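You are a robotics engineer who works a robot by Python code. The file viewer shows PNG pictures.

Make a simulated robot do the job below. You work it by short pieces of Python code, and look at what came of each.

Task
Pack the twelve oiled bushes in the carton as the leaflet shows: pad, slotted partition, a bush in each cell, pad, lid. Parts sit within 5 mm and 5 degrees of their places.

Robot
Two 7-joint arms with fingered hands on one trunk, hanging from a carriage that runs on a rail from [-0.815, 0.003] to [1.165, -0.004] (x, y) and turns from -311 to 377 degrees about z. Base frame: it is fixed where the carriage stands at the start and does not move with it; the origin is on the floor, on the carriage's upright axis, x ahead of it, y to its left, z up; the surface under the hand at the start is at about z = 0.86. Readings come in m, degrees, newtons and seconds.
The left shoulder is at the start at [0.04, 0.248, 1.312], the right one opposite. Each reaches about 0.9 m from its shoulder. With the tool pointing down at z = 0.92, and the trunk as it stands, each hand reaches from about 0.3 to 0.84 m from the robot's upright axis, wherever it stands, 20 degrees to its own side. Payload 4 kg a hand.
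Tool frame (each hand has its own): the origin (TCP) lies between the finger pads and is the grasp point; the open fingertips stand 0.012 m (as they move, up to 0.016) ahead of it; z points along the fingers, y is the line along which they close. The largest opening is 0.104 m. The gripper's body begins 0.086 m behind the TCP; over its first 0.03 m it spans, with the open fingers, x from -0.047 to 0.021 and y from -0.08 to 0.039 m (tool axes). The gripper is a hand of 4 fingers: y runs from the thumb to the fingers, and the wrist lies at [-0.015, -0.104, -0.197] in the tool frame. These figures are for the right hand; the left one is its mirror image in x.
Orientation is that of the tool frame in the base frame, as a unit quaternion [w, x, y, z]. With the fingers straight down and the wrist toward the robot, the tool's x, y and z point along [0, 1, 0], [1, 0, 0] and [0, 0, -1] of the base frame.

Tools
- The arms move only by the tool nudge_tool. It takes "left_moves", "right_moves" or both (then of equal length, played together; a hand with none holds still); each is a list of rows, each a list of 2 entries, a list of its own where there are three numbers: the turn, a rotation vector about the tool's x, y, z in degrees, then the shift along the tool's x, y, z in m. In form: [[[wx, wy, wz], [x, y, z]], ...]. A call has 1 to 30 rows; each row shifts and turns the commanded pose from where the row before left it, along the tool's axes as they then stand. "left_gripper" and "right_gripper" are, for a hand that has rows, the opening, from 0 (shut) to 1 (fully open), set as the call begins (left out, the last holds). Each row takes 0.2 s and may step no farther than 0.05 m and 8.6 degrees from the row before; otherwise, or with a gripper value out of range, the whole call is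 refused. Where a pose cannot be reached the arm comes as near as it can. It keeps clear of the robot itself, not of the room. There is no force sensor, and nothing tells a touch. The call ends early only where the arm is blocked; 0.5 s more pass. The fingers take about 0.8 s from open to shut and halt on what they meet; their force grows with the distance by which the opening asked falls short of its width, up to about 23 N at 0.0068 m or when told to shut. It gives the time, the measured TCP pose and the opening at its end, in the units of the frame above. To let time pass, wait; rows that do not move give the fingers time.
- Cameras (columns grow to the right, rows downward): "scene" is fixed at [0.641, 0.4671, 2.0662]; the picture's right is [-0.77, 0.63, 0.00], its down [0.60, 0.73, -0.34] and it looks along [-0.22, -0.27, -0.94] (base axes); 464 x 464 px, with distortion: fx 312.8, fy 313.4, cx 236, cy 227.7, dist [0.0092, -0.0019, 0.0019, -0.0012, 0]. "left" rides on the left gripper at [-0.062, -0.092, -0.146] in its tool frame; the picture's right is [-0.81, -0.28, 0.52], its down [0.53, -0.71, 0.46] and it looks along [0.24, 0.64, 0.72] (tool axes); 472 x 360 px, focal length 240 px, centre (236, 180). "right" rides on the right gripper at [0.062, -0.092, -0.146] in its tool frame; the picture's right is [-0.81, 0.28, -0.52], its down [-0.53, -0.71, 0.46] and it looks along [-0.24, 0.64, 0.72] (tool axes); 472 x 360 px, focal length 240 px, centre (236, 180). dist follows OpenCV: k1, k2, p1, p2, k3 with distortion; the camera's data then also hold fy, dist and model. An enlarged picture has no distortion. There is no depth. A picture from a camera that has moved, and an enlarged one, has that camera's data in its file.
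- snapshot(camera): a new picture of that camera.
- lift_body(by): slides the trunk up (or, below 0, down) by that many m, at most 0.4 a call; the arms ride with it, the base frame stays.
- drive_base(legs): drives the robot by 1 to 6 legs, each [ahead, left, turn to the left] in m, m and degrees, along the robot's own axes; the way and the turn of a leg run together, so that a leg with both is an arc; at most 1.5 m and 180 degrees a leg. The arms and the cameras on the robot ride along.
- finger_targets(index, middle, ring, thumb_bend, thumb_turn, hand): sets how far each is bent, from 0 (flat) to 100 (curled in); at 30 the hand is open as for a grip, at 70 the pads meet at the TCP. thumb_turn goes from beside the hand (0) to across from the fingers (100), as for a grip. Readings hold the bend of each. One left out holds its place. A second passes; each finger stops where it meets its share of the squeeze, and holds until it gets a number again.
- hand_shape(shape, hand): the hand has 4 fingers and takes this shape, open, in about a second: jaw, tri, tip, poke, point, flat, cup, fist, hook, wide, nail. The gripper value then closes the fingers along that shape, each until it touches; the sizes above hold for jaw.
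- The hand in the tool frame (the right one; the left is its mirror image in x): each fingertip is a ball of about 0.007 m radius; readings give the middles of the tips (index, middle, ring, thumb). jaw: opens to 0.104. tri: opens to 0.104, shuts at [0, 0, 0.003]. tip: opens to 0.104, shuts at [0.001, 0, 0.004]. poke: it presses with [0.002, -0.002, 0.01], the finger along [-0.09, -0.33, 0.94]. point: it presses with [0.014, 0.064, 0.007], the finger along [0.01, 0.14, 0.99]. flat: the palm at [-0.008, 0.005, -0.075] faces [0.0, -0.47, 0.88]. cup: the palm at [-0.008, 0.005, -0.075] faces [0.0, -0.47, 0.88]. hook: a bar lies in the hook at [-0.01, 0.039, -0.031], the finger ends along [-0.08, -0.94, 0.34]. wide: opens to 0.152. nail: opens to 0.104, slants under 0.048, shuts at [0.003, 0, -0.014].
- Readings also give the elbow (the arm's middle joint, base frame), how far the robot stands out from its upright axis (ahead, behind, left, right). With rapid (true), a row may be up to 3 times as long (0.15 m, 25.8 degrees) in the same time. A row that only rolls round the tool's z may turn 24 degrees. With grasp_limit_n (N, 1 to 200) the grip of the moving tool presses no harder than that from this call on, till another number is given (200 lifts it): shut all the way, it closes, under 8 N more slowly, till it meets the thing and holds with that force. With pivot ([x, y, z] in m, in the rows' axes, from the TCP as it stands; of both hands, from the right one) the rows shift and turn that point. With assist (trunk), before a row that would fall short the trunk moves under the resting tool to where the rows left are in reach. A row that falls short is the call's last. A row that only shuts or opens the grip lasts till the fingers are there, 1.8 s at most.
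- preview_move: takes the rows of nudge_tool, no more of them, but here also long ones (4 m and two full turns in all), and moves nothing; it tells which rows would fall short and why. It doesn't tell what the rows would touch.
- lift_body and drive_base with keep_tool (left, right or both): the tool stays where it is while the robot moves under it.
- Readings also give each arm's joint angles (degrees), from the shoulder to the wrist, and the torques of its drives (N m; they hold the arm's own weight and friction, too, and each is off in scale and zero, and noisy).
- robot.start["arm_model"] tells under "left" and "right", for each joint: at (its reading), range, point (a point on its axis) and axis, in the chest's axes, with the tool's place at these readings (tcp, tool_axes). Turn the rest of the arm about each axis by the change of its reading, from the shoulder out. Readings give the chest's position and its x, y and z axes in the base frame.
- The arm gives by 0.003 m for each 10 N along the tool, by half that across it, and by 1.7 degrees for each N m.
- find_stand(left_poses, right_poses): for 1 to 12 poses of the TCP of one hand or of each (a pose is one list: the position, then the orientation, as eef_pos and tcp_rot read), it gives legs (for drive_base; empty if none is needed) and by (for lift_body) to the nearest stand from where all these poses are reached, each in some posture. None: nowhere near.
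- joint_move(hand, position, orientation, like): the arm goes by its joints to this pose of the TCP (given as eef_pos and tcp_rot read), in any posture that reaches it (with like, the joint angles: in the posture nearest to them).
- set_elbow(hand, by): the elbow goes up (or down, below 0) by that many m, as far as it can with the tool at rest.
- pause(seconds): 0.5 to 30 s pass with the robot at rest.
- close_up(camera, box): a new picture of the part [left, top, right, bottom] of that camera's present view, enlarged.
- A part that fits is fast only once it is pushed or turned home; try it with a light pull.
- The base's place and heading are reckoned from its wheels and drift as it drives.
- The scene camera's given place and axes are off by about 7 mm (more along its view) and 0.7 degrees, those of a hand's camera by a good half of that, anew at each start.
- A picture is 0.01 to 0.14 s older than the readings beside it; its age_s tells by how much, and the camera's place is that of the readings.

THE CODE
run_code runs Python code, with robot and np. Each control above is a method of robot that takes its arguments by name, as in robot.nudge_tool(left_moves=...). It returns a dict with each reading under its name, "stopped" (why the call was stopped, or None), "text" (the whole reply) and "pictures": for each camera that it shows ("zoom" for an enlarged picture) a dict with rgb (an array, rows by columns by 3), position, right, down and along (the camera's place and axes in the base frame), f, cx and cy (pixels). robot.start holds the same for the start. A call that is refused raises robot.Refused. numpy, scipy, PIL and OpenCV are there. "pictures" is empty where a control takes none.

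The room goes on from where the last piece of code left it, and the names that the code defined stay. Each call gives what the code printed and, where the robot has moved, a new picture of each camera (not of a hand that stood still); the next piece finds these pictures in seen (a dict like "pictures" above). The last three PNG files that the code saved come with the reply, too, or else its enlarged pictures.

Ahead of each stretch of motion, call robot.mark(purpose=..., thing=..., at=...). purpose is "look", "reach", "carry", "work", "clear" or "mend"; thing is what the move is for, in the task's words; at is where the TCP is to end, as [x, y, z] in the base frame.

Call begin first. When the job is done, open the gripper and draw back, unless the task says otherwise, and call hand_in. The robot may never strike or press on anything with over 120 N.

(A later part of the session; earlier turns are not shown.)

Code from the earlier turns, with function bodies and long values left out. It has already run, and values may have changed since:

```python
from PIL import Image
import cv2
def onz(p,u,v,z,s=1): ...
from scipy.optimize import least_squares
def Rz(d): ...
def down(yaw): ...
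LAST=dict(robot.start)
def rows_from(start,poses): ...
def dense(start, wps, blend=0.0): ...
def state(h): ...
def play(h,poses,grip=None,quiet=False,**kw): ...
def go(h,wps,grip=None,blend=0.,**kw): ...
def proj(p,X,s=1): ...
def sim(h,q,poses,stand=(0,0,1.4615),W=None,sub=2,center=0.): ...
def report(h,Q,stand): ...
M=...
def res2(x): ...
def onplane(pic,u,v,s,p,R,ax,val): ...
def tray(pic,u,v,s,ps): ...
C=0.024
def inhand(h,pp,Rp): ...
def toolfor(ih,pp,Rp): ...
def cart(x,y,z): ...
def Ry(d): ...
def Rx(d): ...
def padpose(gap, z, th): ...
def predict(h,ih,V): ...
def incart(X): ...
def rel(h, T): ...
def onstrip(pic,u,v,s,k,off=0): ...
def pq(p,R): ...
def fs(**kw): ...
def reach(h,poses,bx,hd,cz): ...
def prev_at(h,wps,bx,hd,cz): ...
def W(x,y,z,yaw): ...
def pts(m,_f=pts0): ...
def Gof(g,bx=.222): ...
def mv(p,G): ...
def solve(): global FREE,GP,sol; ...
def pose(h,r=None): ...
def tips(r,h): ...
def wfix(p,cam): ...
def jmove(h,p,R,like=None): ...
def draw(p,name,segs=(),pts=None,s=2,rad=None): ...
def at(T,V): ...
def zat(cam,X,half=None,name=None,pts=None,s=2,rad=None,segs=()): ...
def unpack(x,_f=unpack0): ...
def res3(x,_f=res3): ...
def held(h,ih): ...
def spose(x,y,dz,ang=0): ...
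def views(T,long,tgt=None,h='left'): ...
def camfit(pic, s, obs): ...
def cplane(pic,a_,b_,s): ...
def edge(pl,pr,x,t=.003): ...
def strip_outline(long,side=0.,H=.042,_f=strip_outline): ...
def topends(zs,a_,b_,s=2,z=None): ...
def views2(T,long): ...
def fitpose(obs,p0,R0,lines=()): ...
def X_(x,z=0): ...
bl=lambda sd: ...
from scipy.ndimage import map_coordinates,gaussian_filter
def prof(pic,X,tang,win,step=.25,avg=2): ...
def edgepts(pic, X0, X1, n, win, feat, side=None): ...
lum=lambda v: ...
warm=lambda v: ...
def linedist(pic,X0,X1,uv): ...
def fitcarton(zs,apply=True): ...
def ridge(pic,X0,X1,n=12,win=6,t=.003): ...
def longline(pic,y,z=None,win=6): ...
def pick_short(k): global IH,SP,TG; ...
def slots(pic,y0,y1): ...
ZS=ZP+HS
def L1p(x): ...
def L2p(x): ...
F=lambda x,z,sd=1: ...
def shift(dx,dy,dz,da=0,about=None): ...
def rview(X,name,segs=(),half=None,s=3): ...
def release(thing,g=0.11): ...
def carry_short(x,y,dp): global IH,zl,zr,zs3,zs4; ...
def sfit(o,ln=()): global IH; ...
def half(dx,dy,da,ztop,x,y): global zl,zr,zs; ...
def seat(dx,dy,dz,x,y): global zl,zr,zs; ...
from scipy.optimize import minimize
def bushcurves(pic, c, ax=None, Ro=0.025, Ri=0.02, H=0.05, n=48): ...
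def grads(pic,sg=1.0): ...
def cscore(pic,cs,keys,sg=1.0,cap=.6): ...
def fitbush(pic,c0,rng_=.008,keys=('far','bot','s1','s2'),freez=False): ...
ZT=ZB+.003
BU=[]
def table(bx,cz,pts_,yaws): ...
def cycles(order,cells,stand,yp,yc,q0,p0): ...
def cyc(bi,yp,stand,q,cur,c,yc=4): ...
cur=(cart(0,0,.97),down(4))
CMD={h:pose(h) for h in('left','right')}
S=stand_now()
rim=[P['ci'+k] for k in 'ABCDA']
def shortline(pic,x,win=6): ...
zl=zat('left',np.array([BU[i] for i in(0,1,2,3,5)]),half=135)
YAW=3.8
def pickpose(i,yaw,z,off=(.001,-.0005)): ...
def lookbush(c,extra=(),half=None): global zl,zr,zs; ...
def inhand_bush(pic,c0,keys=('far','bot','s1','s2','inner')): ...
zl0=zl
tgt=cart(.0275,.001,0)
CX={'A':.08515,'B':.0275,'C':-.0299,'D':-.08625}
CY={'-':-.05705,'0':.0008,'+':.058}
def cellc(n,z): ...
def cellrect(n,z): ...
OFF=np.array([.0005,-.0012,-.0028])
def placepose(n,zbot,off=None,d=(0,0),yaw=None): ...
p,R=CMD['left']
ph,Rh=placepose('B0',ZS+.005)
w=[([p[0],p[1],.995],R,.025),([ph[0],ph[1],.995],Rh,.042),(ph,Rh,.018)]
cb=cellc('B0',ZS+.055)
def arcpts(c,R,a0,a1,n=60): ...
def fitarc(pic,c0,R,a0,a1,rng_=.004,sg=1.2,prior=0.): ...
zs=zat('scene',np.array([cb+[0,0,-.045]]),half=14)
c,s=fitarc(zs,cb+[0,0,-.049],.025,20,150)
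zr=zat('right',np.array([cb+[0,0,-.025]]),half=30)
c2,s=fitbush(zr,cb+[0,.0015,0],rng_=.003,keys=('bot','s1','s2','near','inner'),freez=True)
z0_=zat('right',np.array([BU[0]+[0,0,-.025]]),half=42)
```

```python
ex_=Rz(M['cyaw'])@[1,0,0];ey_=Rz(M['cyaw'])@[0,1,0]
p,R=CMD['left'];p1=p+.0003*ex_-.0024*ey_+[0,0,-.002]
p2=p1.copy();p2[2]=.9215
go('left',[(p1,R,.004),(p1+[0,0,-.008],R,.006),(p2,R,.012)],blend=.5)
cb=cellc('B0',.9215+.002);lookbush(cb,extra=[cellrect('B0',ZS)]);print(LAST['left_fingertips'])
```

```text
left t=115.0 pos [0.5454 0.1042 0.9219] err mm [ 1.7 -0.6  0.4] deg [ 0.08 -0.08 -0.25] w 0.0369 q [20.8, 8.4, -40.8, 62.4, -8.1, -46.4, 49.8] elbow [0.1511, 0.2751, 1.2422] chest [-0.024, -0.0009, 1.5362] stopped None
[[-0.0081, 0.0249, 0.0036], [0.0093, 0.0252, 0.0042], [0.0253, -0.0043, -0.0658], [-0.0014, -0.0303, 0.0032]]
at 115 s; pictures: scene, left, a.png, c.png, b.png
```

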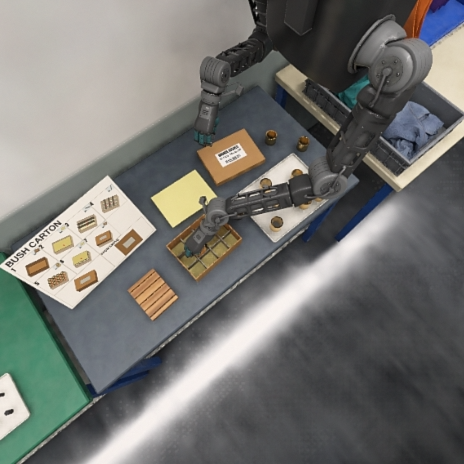

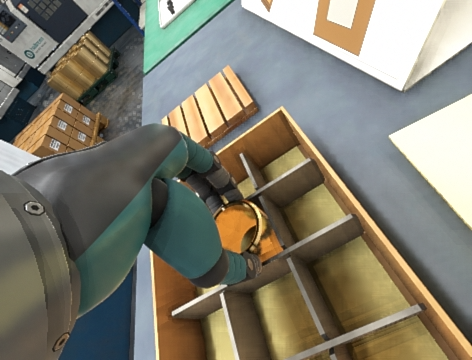

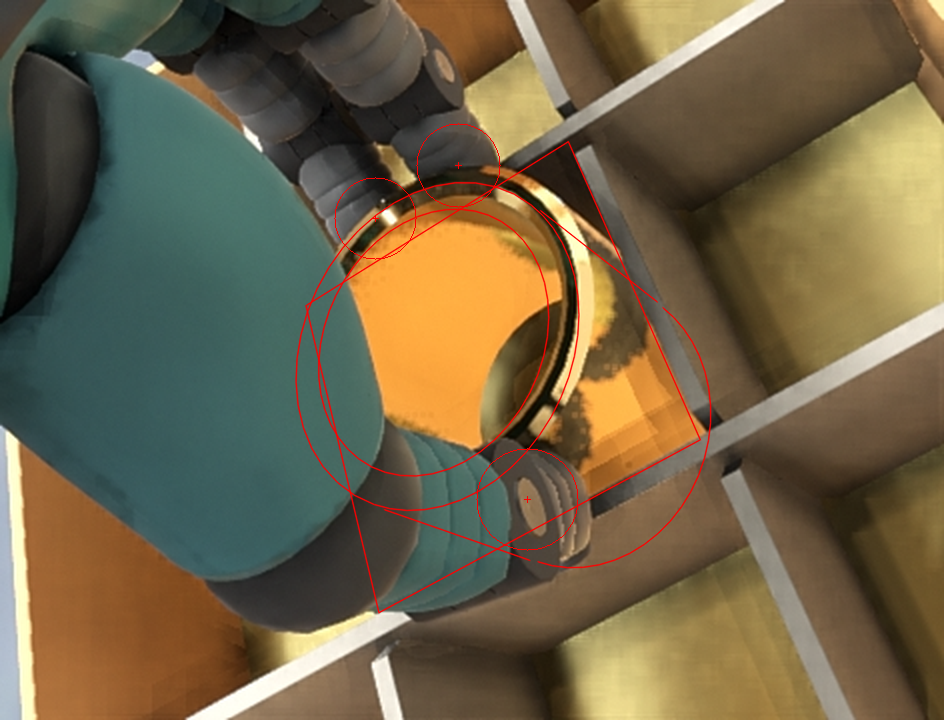

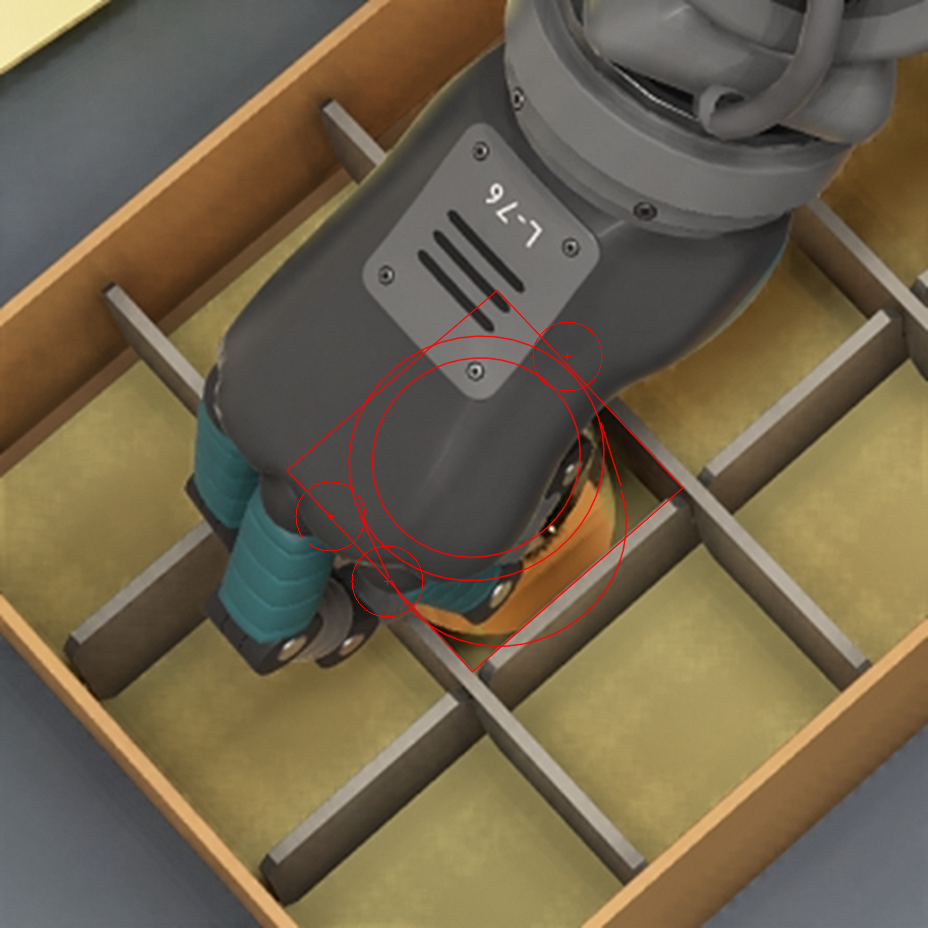

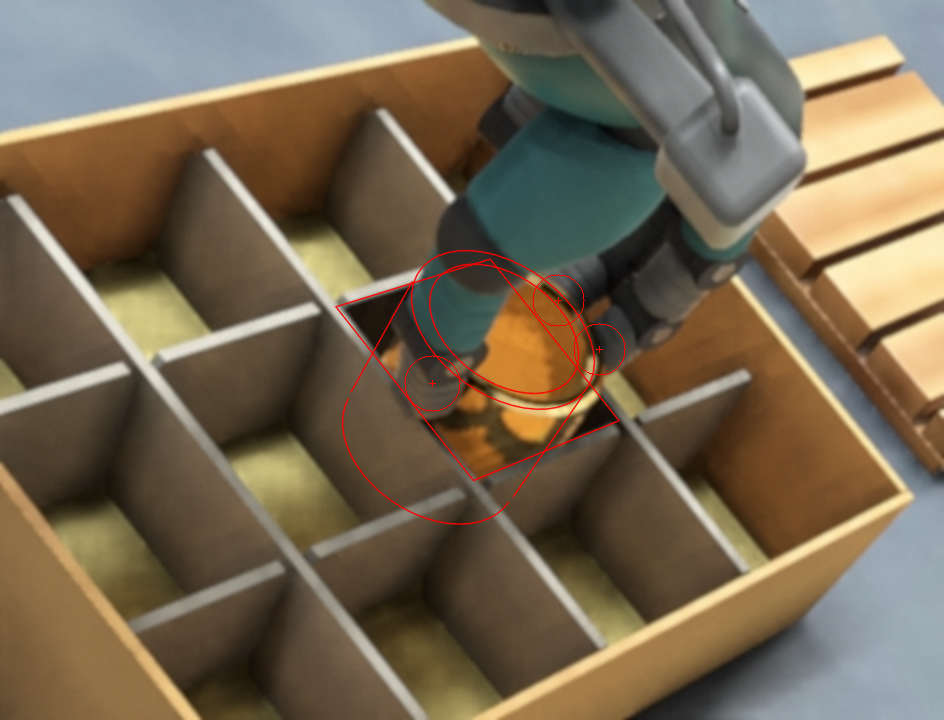

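```python
R_=down(YAW);pg=BU[1]-R_@[.0003,-.0005,0];pg[2]=ZT-.003
pp=BU[1]-R_@[.001,-.0005,0];pp[2]=ZT+.028;pp[0]+=.0002
obsS=[(pp,BU[1]+[0,0,-.015],[(632,13),(527,143),(726,99),(621,228)]),
(pg,BU[1]+[0,0,-.015],[(622,96),(519,220),(713,180),(610,305)]),
(pg+[0,0,.015],BU[1]+[0,0,-.001],[(629,73),(526,200),(721,159),(617,286)]),
(ph,cellc('B0',ZS+.04),[(496,149),(398,277),(590,247),(491,377)]),
(CMD['left'][0],cb+[0,0,-.015],[(481,150),(386,274),(571,246),(475,371)])]
obsS=[(p,zat('scene',np.array([c]),half=24),np.array(uv,float)) for p,c,uv in obsS]
def res(x):
    V=x.reshape(4,3);return np.concatenate([(proj(pic,p+V@R_.T,2)-uv).ravel() for p,pic,uv in obsS])
so=least_squares(res,np.tile([0,-.02,-.11],4));SCR=so.x.reshape(4,3);print(np.round(SCR*1e3,1))
for p,pic,uv in obsS:
    W_=p+SCR@R_.T;d=np.array([onz(pic,*u,w[2],2)-w for u,w in zip(uv,W_)]);print(np.round(p,4),np.round(d.mean(0)*1e3,2),np.round(d.std(0)*1e3,2))
zs=zat('scene',np.array([cb+[0,0,-.02]]),half=14)
draw(zs,'c.png',segs=list(bushcurves(zs,cb).values())+[cellrect('B0',ZS)],s=2)
zs2=zat('scene',np.array(rim),None);print(longline(zs2,.0295),longline(zs2,-.0285))
```

```text
[[   0.1  -24.6 -129.8]
 [  -0.2    0.1 -111. ]
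 [  24.2  -24.6 -129.5]
 [  24.4    0.3 -111.6]]
[0.2389 0.1203 0.9416] [ 0.18 -0.68  0.  ] [0.11 0.08 0.  ]
[0.2387 0.121  0.9106] [-0.08 -0.2   0.  ] [0.02 0.07 0.  ]
[0.2387 0.121  0.9256] [-0.48 -0.88  0.  ] [0.1  0.05 0.  ]
[0.5433 0.1072 0.9608] [-0.2   1.94  0.  ] [0.06 0.06 0.  ]
[0.5437 0.1048 0.9215] [ 0.42 -0.49  0.  ] [0.05 0.03 0.  ]
[(-84, 29.7, 12), (-28, 30.0, 12), (29, 30.4, 12), (85, 30.8, 12)] [None, (-16, -31.7, 1), None, (88, -28.7, 10)]
at 115 s; pictures: c.png
```

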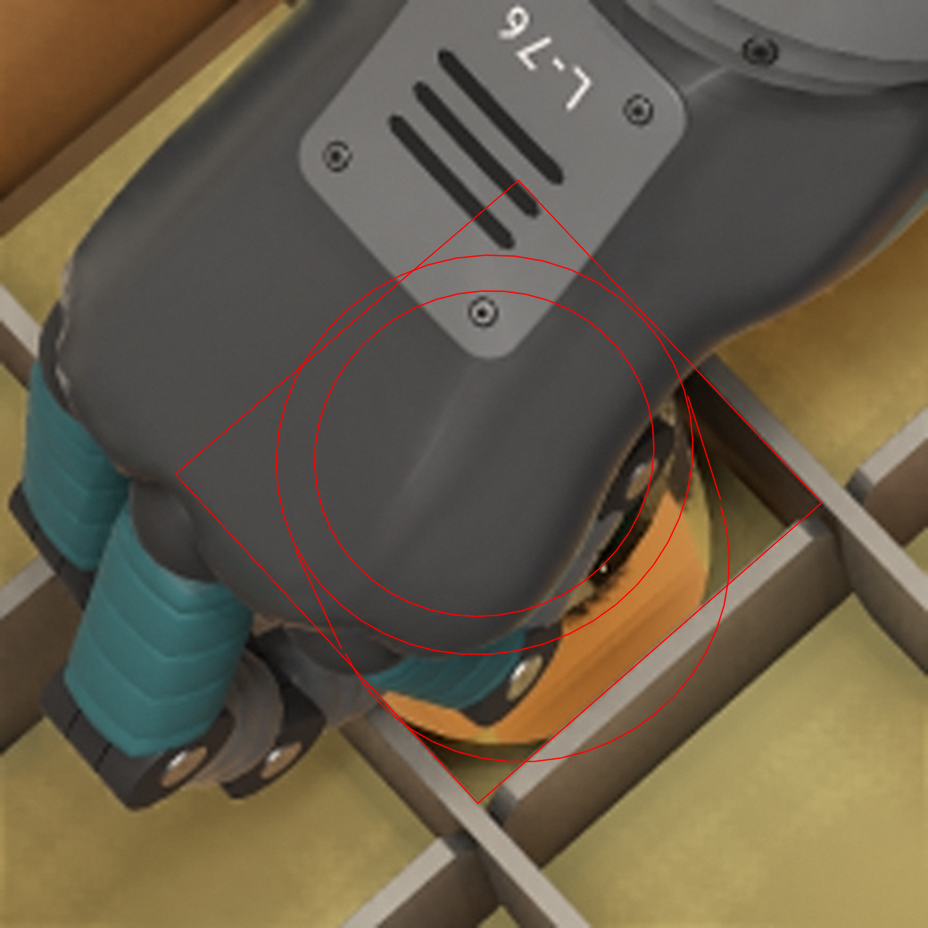

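```python
GO=.64
def nextpick(i,yaw=None,rel=True,check=False):
    yaw=YAW if yaw is None else yaw
    pg,Rg=pickpose(i,yaw,BU[i][2]-.0023,off=(.0008,-.0008));p,R=CMD['left']
    zt=.972
    w=[([p[0],p[1],zt],R,.022),([pg[0],pg[1],zt],Rg,.045),([pg[0],pg[1],pg[2]+.018],Rg,.022),(pg,Rg,.011)]
    ps=dense(CMD['left'],w,1.5)
    if check:
        Q=sim('left',LAST['left_joint angles'],ps,S,center=C);print(len(ps),report('left',Q,S))
        print(robot.preview_move(left_moves=rows_from(CMD['left'],ps[:30]))['text'].split('\n')[0]);return
    if rel:release('oiled bush',GO)
    robot.mark(purpose='reach',thing='oiled bush',at=pg.tolist())
    r=play('left',ps)
    if r['stopped']:return False
    play('left',[CMD['left']],grip=0,quiet=True)
    return True
def screws(p=None,R=None):
    # where the hand truly is: the four screws on its back, seen by the scene camera
    p0,R0=CMD['left'];W_=p0+SCR@R0.T;pic=zat('scene',W_,half=12);g=pic['rgb'].astype(float).mean(2)
    k=pic['f']/np.linalg.norm(W_.mean(0)-pic['position'])*1e-3
    d=gaussian_filter(g,2.2*k)-gaussian_filter(g,1.1*k);e=gaussian_filter((g-gaussian_filter(g,1.5*k))**2,1.1*k)**.5
    def sc(x):return map_coordinates(e,proj(pic,W_+np.r_[x,0]*1e-3).T[::-1],order=1).clip(0,None).prod()**.25
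    G=np.arange(-4,4.01,.25);v=np.array([[sc([a,b]) for b in G] for a in G]);i,j=np.unravel_index(v.argmax(),v.shape)
    so=minimize(lambda x:-sc(x),[G[i],G[j]],method='Nelder-Mead',options=dict(xatol=.02,fatol=1e-3))
    return np.r_[so.x,0]*1e-3,-so.fun,pic,W_
d,s,pic,W_=screws();print(d*1e3,s)
def gripcheck(i):
    global zl,zs
    c=BU[i];T=tips(LAST,'left')[[0,1,3]]
    zl=zat('left',np.array([c+[0,0,-.015]]),half=90);draw(zl,'a.png',segs=list(bushcurves(zl,c).values()),pts=T,rad=.007,s=2)
    print('tips',np.round(np.array(LAST['left_fingertips'])[[0,1,3]]*1e3,1).tolist(),'w',LAST['left_gripper_width'])
    d,s,_,_=screws();print('hand off',np.round(d*1e3,1),round(s,1))
    zs=zat('scene',np.array(rim),None,'c.png',segs=[rim]);fitcarton(zs,apply=False)
nextpick(0);gripcheck(0)
```

```text
[ 0.5656 -0.3234  0.    ] 27.0502960824399
left t=119.2 pos [0.3295 0.0803 0.9079] err mm [ 1.1 -0.  -0.4] deg [ 0.16  0.01 -0.25] w 0.0685 q [-7.9, 18.4, -46.1, 94.5, -27.3, -55.5, 65.0] elbow [-0.0049, 0.3296, 1.221] chest [-0.0239, -0.0009, 1.5363] stopped None
tips [[-9.8, 25.3, 3.5], [9.2, 25.9, 4.1], [-0.2, -33.1, 2.1]] w 0.0425
hand off [0.6 0.2 0. ] 30.5
carton [0.5147 0.1051 3.7757 0.2279 0.1711] shift mm [0.03 0.08] n [30, 30, 30, 30] rms 0.03
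at 121 s; pictures: scene, left, a.png, c.png
```

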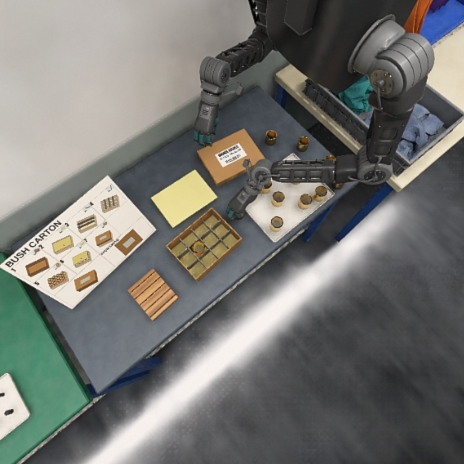

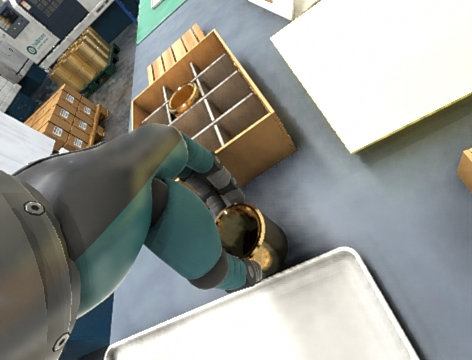

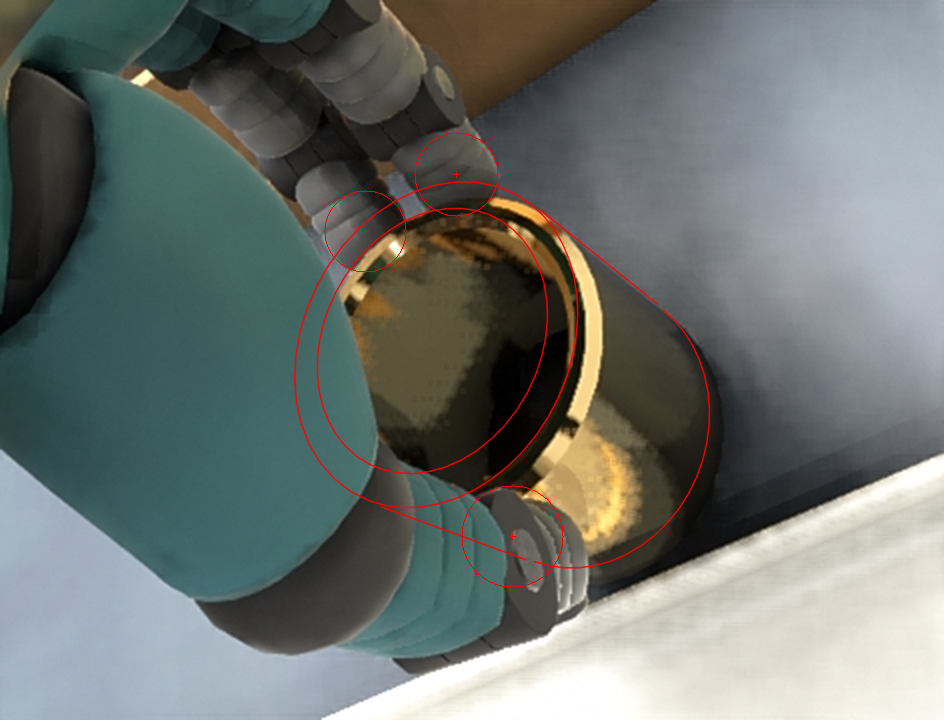

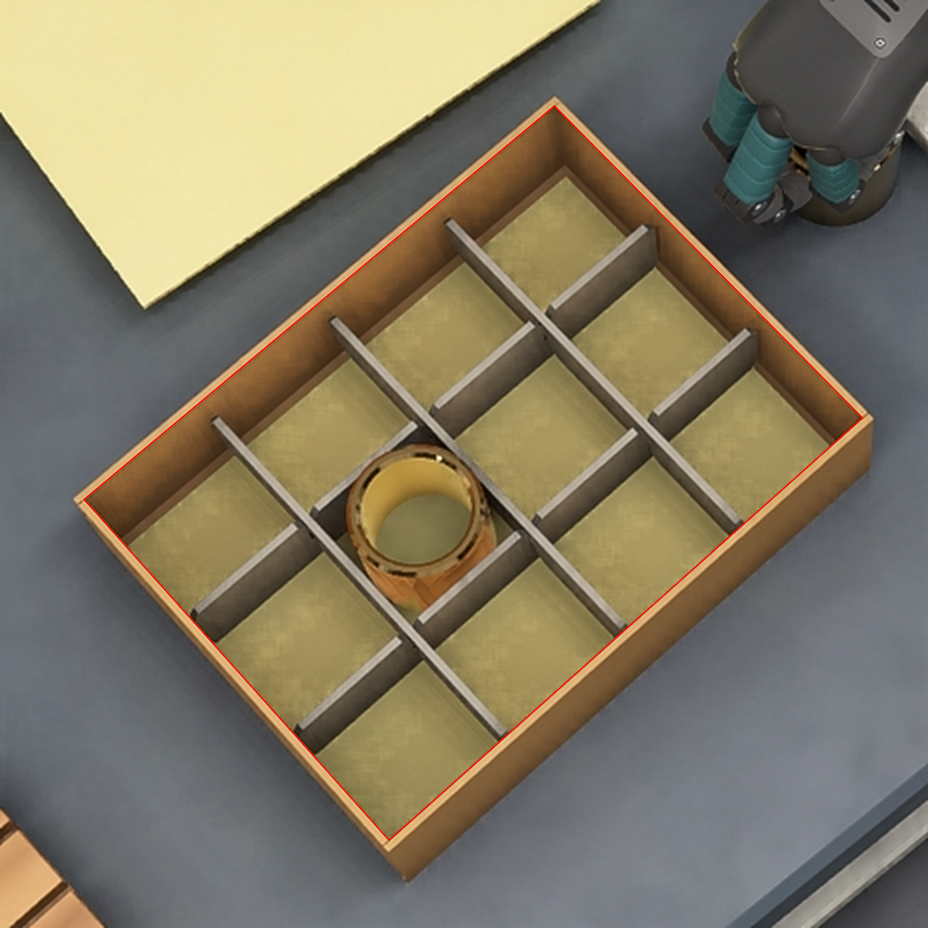

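```python
T=tips(LAST,'left')[[0,1,3]]
zr=zat('right',np.array([BU[0]+[0,0,-.01]]),half=50);draw(zr,'b.png',segs=list(bushcurves(zr,BU[0]).values()),pts=T,rad=.007,s=2)
zl=zat('left',np.array([BU[0]+[0,0,-.015]]),half=90)
Image.fromarray(np.hstack([zl0['rgb'],zl['rgb']])).resize((1888,720),Image.LANCZOS).save('a.png')
print(zl0['cx'],zl0['cy'],zl0['f'],zl['cx'],zl['cy'],zl['f'])
state('left');print(LAST['left_fingertips'])
```

```text
230.8 41.7 624.7 225.5 39.7 628.0
left t=120.7 pos [0.3294 0.0802 0.908 ] err mm [ 1.  -0.1 -0.3] deg [ 0.16  0.01 -0.25] w 0.0425 q [-7.9, 18.4, -46.1, 94.5, -27.2, -55.5, 64.9] elbow [-0.0049, 0.3296, 1.221] chest [-0.024, -0.0009, 1.5363] stopped None
[[-0.0098, 0.0253, 0.0035], [0.0092, 0.0259, 0.0041], [0.0247, -0.0063, -0.0564], [-0.0002, -0.0331, 0.0021]]
at 121 s; pictures: b.png, a.png
```

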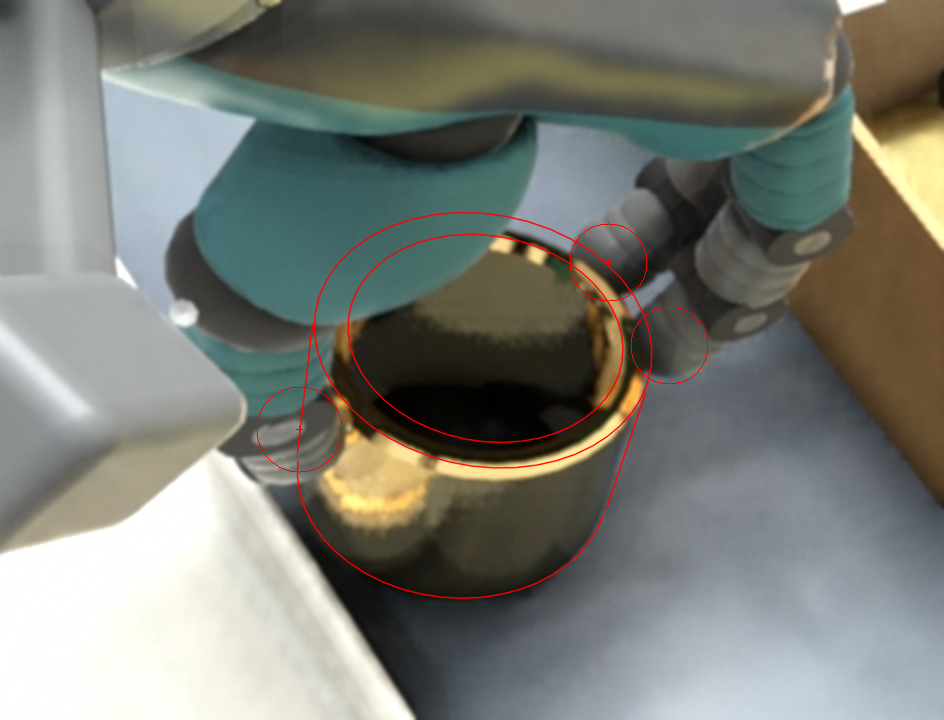

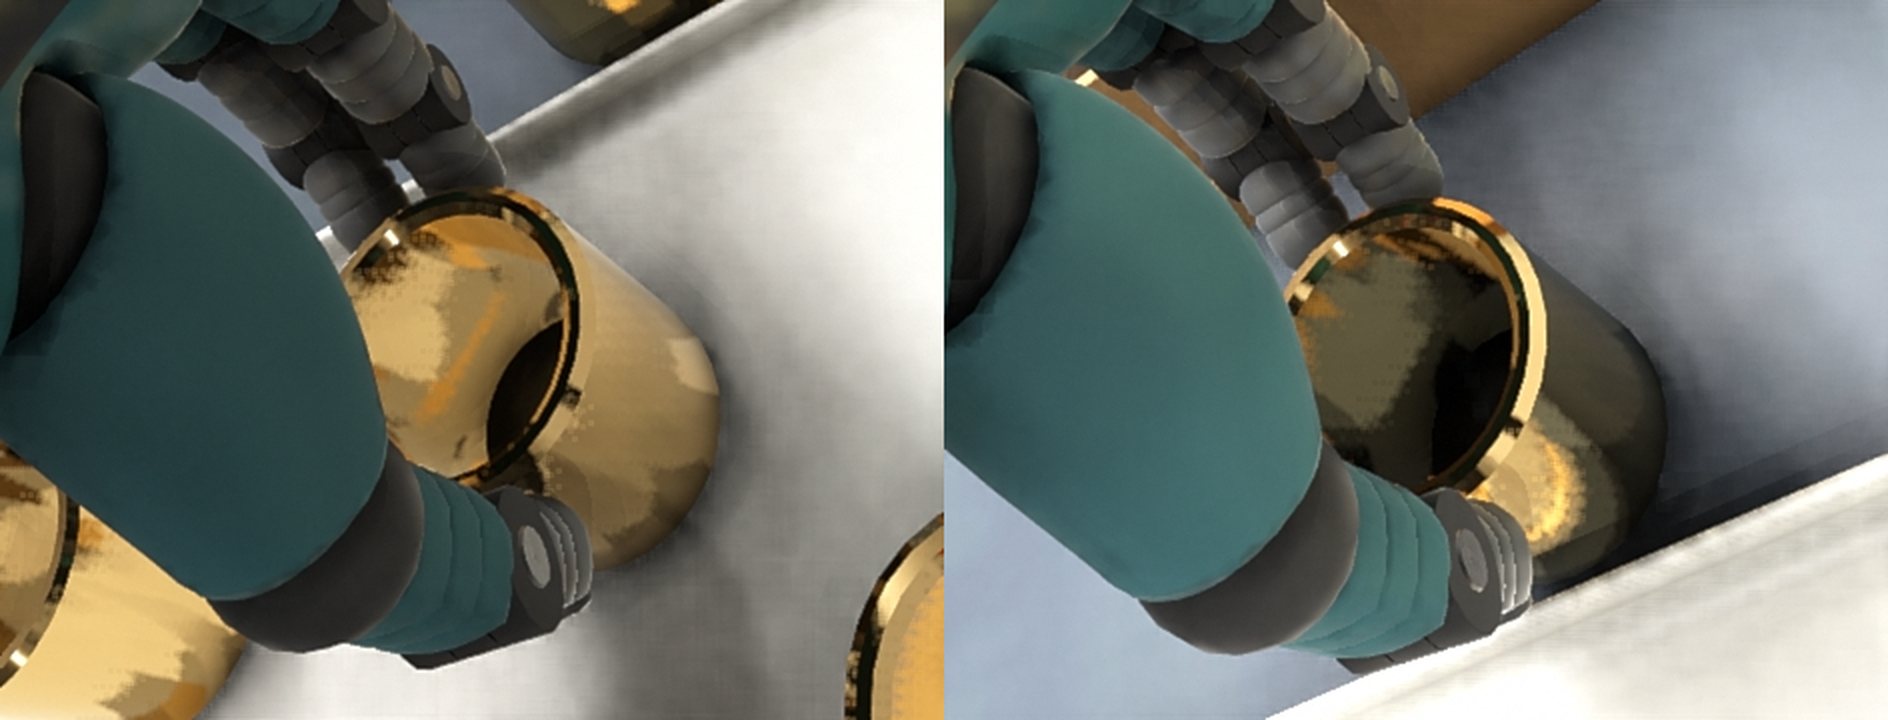

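```python
def totool(pic,T):
    p,R=T;q={k:pic[k] for k in('rgb','f','cx','cy')}
    q['position']=R.T@(pic['position']-p)
    for k in('right','down','along'):q[k]=R.T@np.array(pic[k])
    return q
LBOX=[186,170,326,300]
def lview():
    raw=robot.close_up(camera='left',box=LBOX)['pictures']['zoom'];q=totool(wfix(raw,'left'),pose('left'));q.update(LT);return q
q=totool(zl,pose('left'));LT={k:q[k] for k in('position','right','down','along')};print(LT)
def bcurves(pic,x,ch=.0015,n=40,ups=-1):
    c=np.array(x[:3])*1e-3;ax=np.array([x[3]*np.pi/180,x[4]*np.pi/180,ups]);ax/=np.linalg.norm(ax)
    d=pic['position']-c;u=d-ax*(d@ax);D=np.linalg.norm(u);u/=D;v=np.cross(ax,u);t0=np.arccos(.025/D)
    arc=lambda R,a,b,dz,m=n:c-ax*dz+R*(np.outer(np.cos(np.linspace(a,b,m)),u)+np.outer(np.sin(np.linspace(a,b,m)),v))
    side=lambda t:c+.025*(np.cos(t)*u+np.sin(t)*v)-np.outer(np.linspace(.004,.046,n//2),ax)
    return dict(oc=arc(.025,-t0-.5,t0+.5,ch),ot=arc(.025-ch,0,2*np.pi,0,2*n),it=arc(.02+ch,0,2*np.pi,0,2*n),ic=arc(.02,t0-.3,2*np.pi-t0+.3,ch),
       bot=arc(.025,-t0,t0,.05-ch),s1=side(t0),s2=side(-t0),ib=arc(.02,np.pi-.75,np.pi+.75,.05-ch,n//2))
HANDM=np.array([(-.2,-.2),(-.02,-.2),(-.01,.09),(.03,.16),(.062,.265),(.135,.295),(.215,.325),(.215,.6),(-.2,.6)])
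def vis(pic,X):
    uv=proj(pic,X);nrm=np.stack([(uv[:,0]-pic['cx'])/pic['f'],(uv[:,1]-pic['cy'])/pic['f']],1)
    return np.array([cv2.pointPolygonTest(HANDM.astype(np.float32),(float(a),float(b)),False)<0 for a,b in nrm])
def fitin(pic,x0=(1,-2,0,0,0),ch=.0015,name=None,tilt=True):
    x0=np.array(x0,float);cs=bcurves(pic,x0,ch);m={k:vis(pic,v) for k,v in cs.items()};N=sum(v.sum() for v in m.values())
    def sc(x,sg):
        gx,gy=grads(pic,sg);s=0
        for k,X in bcurves(pic,x,ch).items():
            uv=proj(pic,X);t=np.gradient(uv,axis=0);t/=np.linalg.norm(t,axis=1)[:,None]+1e-9;uv=uv[m[k]];t=t[m[k]]
            if not len(uv):continue
            g=np.stack([-t[:,1]*map_coordinates(gx[...,c],uv.T[::-1],order=1)+t[:,0]*map_coordinates(gy[...,c],uv.T[::-1],order=1) for c in range(3)],1)
            a=np.linalg.norm(g,axis=1)*sg;s+=np.sum(a/(a+.6))
        return s/N
    cand=sorted([(-sc(np.r_[x0[:3]+[a,b,c],0,0],1.),(a,b,c)) for a in np.arange(-3,3.1,.75) for b in np.arange(-3,3.1,.75) for c in np.arange(-3,3.1,1.5)])[:4]
    out=[];k=5 if tilt else 3
    for _,d in cand:
        y=np.r_[x0[:3]+d,0,0][:k];so=minimize(lambda y:-sc(np.r_[y,0,0][:5],.9)+(.002*(y[3:]**2).sum()),y,method='Nelder-Mead',options=dict(initial_simplex=y+np.vstack([np.zeros(k),np.eye(k)*.5]),xatol=.03,fatol=1e-4,maxfev=400))
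        out.append((so.fun,np.r_[so.x,0,0][:5]))
    f,x=min(out,key=lambda t:t[0])
    if name:draw(pic,name,segs=[X[m[k]] [i:i+2] for k,X in bcurves(pic,x,ch).items() for i in range(0,m[k].sum()-1,2)],s=2)
    return np.round(x,2),round(-f,3)
import time;t0=time.time()
q1=dict(zl0);q1={k:zl0[k] for k in('rgb','f','cx','cy')};q1.update(LT)
q2=lview()
for ch in(.001,.0015,.002):print(ch,fitin(q1,ch=ch),fitin(q2,ch=ch))
print(fitin(q1,name='a.png'),fitin(q2,name='b.png'),time.time()-t0)
```

```text
{'position': array([-0.0682, -0.0958, -0.1534]), 'right': array([-0.8101, -0.2737,  0.5185]), 'down': array([ 0.5319, -0.7152,  0.4535]), 'along': array([0.2467, 0.6431, 0.7249])}
0.001 (array([ 1.17, -1.39, -1.73,  0.48, -0.03]), np.float64(0.567)) (array([-0.01, -5.46, -2.45,  0.41, -0.41]), np.float64(0.58))
0.0015 (array([ 0.42, -2.18, -2.9 , -0.13,  0.12]), np.float64(0.622)) (array([-0.28, -5.11, -1.57, -0.06, -0.16]), np.float64(0.681))
0.002 (array([ 0.4 , -2.37, -3.15,  0.07,  0.41]), np.float64(0.617)) (array([-0.24, -5.27, -1.83,  0.22,  0.03]), np.float64(0.659))
(array([ 0.42, -2.18, -2.9 , -0.13,  0.12]), np.float64(0.622)) (array([-0.28, -5.11, -1.57, -0.06, -0.16]), np.float64(0.681)) 13.403246879577637
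at 121 s; pictures: a.png, b.png
```

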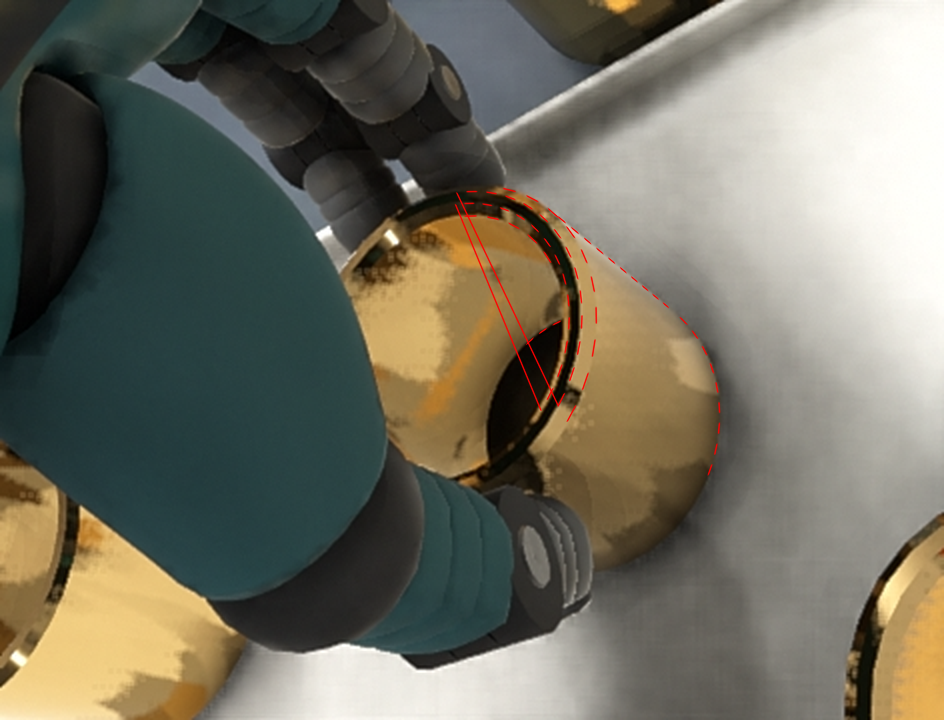

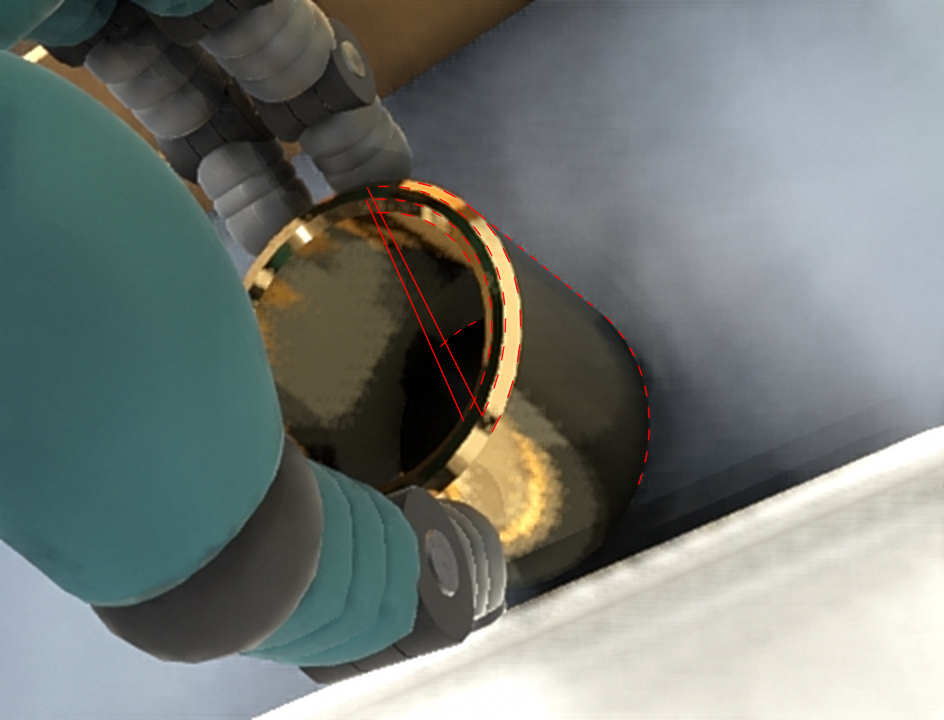

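```python
px=np.array([(-200,-200),(150,60),(255,275),(292,425),(335,458),(400,480),(475,492),(516,535),(514,620),(400,900),(-200,900)],float)/2
HANDM=np.stack([(px[:,0]-q2['cx'])/q2['f'],(px[:,1]-q2['cy'])/q2['f']],1)
GRID={'x':[[.0563,0],[-.0013,-.006],[-.0585,0]],'y':[[.0302,.0065],[-.02855,-.0018]]}
def fitgrid(pic,win=9):
    for ax,lines in GRID.items():
        for L in lines:
            segs=[(-.076,-.035),(-.022,.022),(.037,.072)] if ax=='x' else [(-.105,-.064),(-.05,-.007),(.007,.05),(.064,.105)]
            X=lambda t:cart(L[0]+L[1]*t,t,ZS) if ax=='x' else cart(t,L[0]+L[1]*t,ZS)
            q=[incart(onz(pic,*uv,ZS))[0] for a,b in segs for uv in ridge(pic,X(a),X(b),n=16,win=win)]
            if len(q)<6:print(ax,L,'not seen');continue
            q=np.array(q);t,v=(q[:,1],q[:,0]) if ax=='x' else (q[:,0],q[:,1])
            so=least_squares(lambda x:np.r_[(x[0]+x[1]*t-v)*1e3,(x[1]-L[1])*20],[np.median(v),L[1]],loss='cauchy',f_scale=.15)
            L[:]=so.x;print(ax,'%.1f %.1f (%d/%d)'%(L[0]*1e3,L[1]*100,(np.abs(so.fun[:-1])<.3).sum(),len(q)),end='; ')
    print()
def cellbox(n):
    i='ABCD'.index(n[0]);j='+0-'.index(n[1]);x0=.0855-.057*i;y0=.057-.057*j
    xs=[.114]+[L[0]+L[1]*y0 for L in GRID['x']]+[-.114];ys=[.0855]+[L[0]+L[1]*x0 for L in GRID['y']]+[-.0855]
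    return xs[i+1]+.0015,xs[i]-.0015,ys[j+1]+.0015,ys[j]-.0015
def cellc(n,z):
    a,b,c,d=cellbox(n);return cart((a+b)/2,(c+d)/2,z)
def cellrect(n,z):
    a,b,c,d=cellbox(n);return np.array([cart(x,y,z) for x,y in[(a,c),(b,c),(b,d),(a,d),(a,c)]])
zs=zat('scene',np.array(rim),None);fitgrid(zs);fitgrid(zs,5)
print({n:np.round(np.array(cellbox(n))*1e3,1).tolist() for n in('C0','A+','D+','D-')})
robot.mark(purpose='carry',thing='oiled bush',at=cellc('C0',.929).tolist())
p,R=CMD['left'];go('left',[(p+[0,0,.012],R,.006)])
q2=lview();print(fitin(q2,(0,-3,-2,0,0),name='b.png'),LAST['left_fingertips'])
```

```text
x 57.9 -0.0 (48/48); x 1.1 -0.2 (41/43); x -55.4 -0.1 (48/48); y 28.6 0.5 (64/64); y -28.5 -0.2 (61/61); 
x 57.9 -0.1 (48/48); x 1.1 -0.2 (44/46); x -55.4 -0.1 (48/48); y 28.6 0.5 (64/64); y -28.5 -0.2 (61/61); 
{'C0': [-53.9, -0.4, -26.9, 27.0], 'A+': [59.3, 112.5, 30.6, 84.0], 'D+': [-112.5, -57.0, 29.7, 84.0], 'D-': [-112.5, -56.9, -84.0, -29.8]}
left t=121.6 pos [0.328  0.0801 0.9193] err mm [-0.4 -0.2 -1. ] deg [ 0.08 -0.08 -0.25] w 0.037 q [-8.3, 18.9, -45.9, 96.9, -26.7, -57.0, 64.0] elbow [-0.0092, 0.3305, 1.2224] chest [-0.024, -0.0008, 1.5363] stopped None
(array([-0.21, -3.6 , -1.82,  0.07,  0.1 ]), np.float64(0.653)) [[-0.0095, 0.0248, 0.0043], [0.0101, 0.0254, 0.0034], [0.0253, -0.0068, -0.0627], [-0.0002, -0.0322, 0.0029]]
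at 122 s; pictures: scene, left, b.png
```

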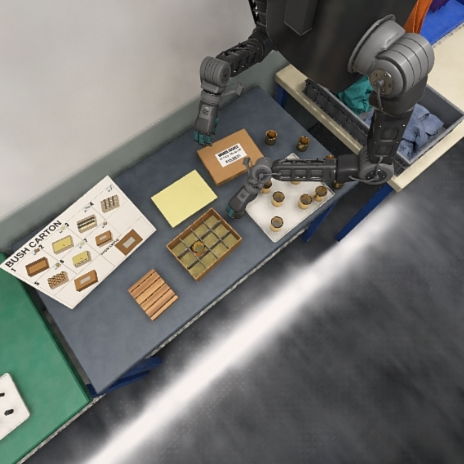

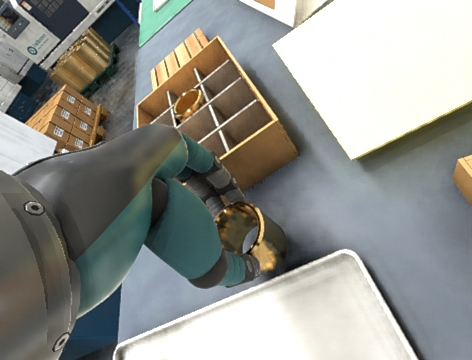

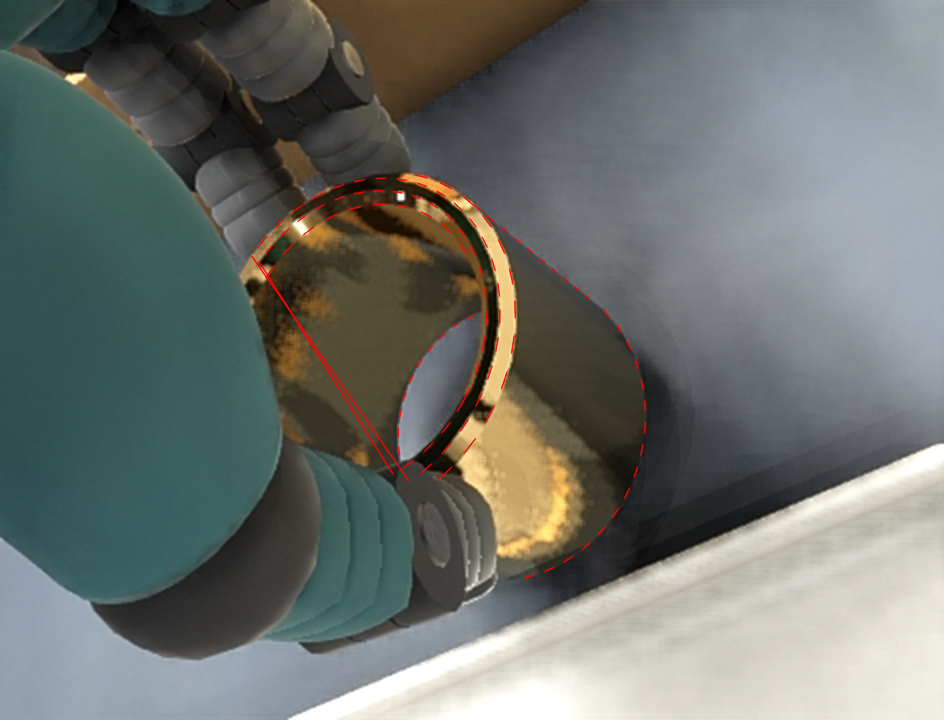

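```python
LB=np.array([.3,1.0,0.]);LOG=[]
def offfrom(x): return (np.array(x[:3])+LB)*1e-3
def hover(n,x,zb=None,bias=(0,0),check=False):
    global cur
    off=offfrom(x);zb=ZS+.003 if zb is None else zb
    ph,Rh=placepose(n,zb,off,d=bias);p,R=CMD['left']
    w=[([p[0],p[1],p[2]+.008],R,.008),([p[0],p[1],.992],R,.026),([ph[0],ph[1],.992],Rh,.042),(ph,Rh,.014)]
    ps=dense(CMD['left'],w,1.5)
    if check:
        Q=sim('left',LAST['left_joint angles'],ps,S,center=C);print(len(ps),report('left',Q,S));return
    robot.mark(purpose='carry',thing='oiled bush',at=[ph[0],ph[1],relz(n)]);cur=n
    r=play('left',ps);return measure(n,x)
FILLED={'B0'}
def relz(n):
    # TCP height at which the fingertips just clear what lies under them
    i='ABCD'.index(n[0])
    top=lambda k:M['z0']+M['cH'] if k<0 or k>3 else (.9166 if 'ABCD'[k]+n[1] in FILLED else ZS)
    return max(top(i-1)+.007+.0042,top(i+1)+.007+.003)+.0012
def measure(n,x0):
    global zs,err,xin,cbot
    q=lview();xin,s=fitin(q,x0,name='a.png');d,s2,_,_=screws();p,R=CMD['left']
    ax=R@np.array([xin[3]*np.pi/180,xin[4]*np.pi/180,-1]);top=p+d+R@offfrom(xin);cbot=top-ax*.0485
    zs=zat('scene',np.array([cbot+[0,0,.005]]),half=14);ca,s3=fitarc(zs,cbot,.025,35,145,rng_=.0025,prior=.004)
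    a,b,c,e=cellbox(n);cc=np.array([(a+b)/2,(c+e)/2]);e1=incart(cbot)[0][:2]-cc;e2=incart(ca)[0][:2]-cc
    print(n,'in hand',xin,s,'hand off',np.round(d[:2]*1e3,1),'| bottom z-ZS %.1f'%((cbot[2]-.0015-ZS)*1e3),'off centre: model',np.round(e1*1e3,1),'arc',np.round(e2*1e3,1),round(s3,2),'play +-',np.round([(b-a)*500-25,(e-c)*500-25],1))
    draw(zs,'c.png',segs=[arcpts(ca,.025,35,145),cellrect(n,ZS)],s=2);err=(e1,e2);LOG.append((n,p.copy(),d,xin,e1,e2,list(LAST['left_joint angles'])))
    return e1,e2
hover('C0',(-.2,-3.6,-1.8,0,0))
```

```text
left t=124.4 pos [0.4916 0.1039 0.959 ] err mm [ 1.4  0.6 -0.8] deg [ 0.16  0.01 -0.25] w 0.0363 q [11.8, 14.4, -40.6, 82.8, -9.1, -56.5, 50.2] elbow [0.1023, 0.3081, 1.2298] chest [-0.024, -0.0009, 1.5359] stopped None
C0 in hand [-0.3  -4.09 -2.18  0.26 -0.21] 0.695 hand off [0.6 0.6] | bottom z-ZS 3.4 off centre: model [0.4 0.3] arc [1.2 0.5] 0.71 play +- [1.8 2. ]
at 124 s; pictures: scene, left, a.png, c.png
```

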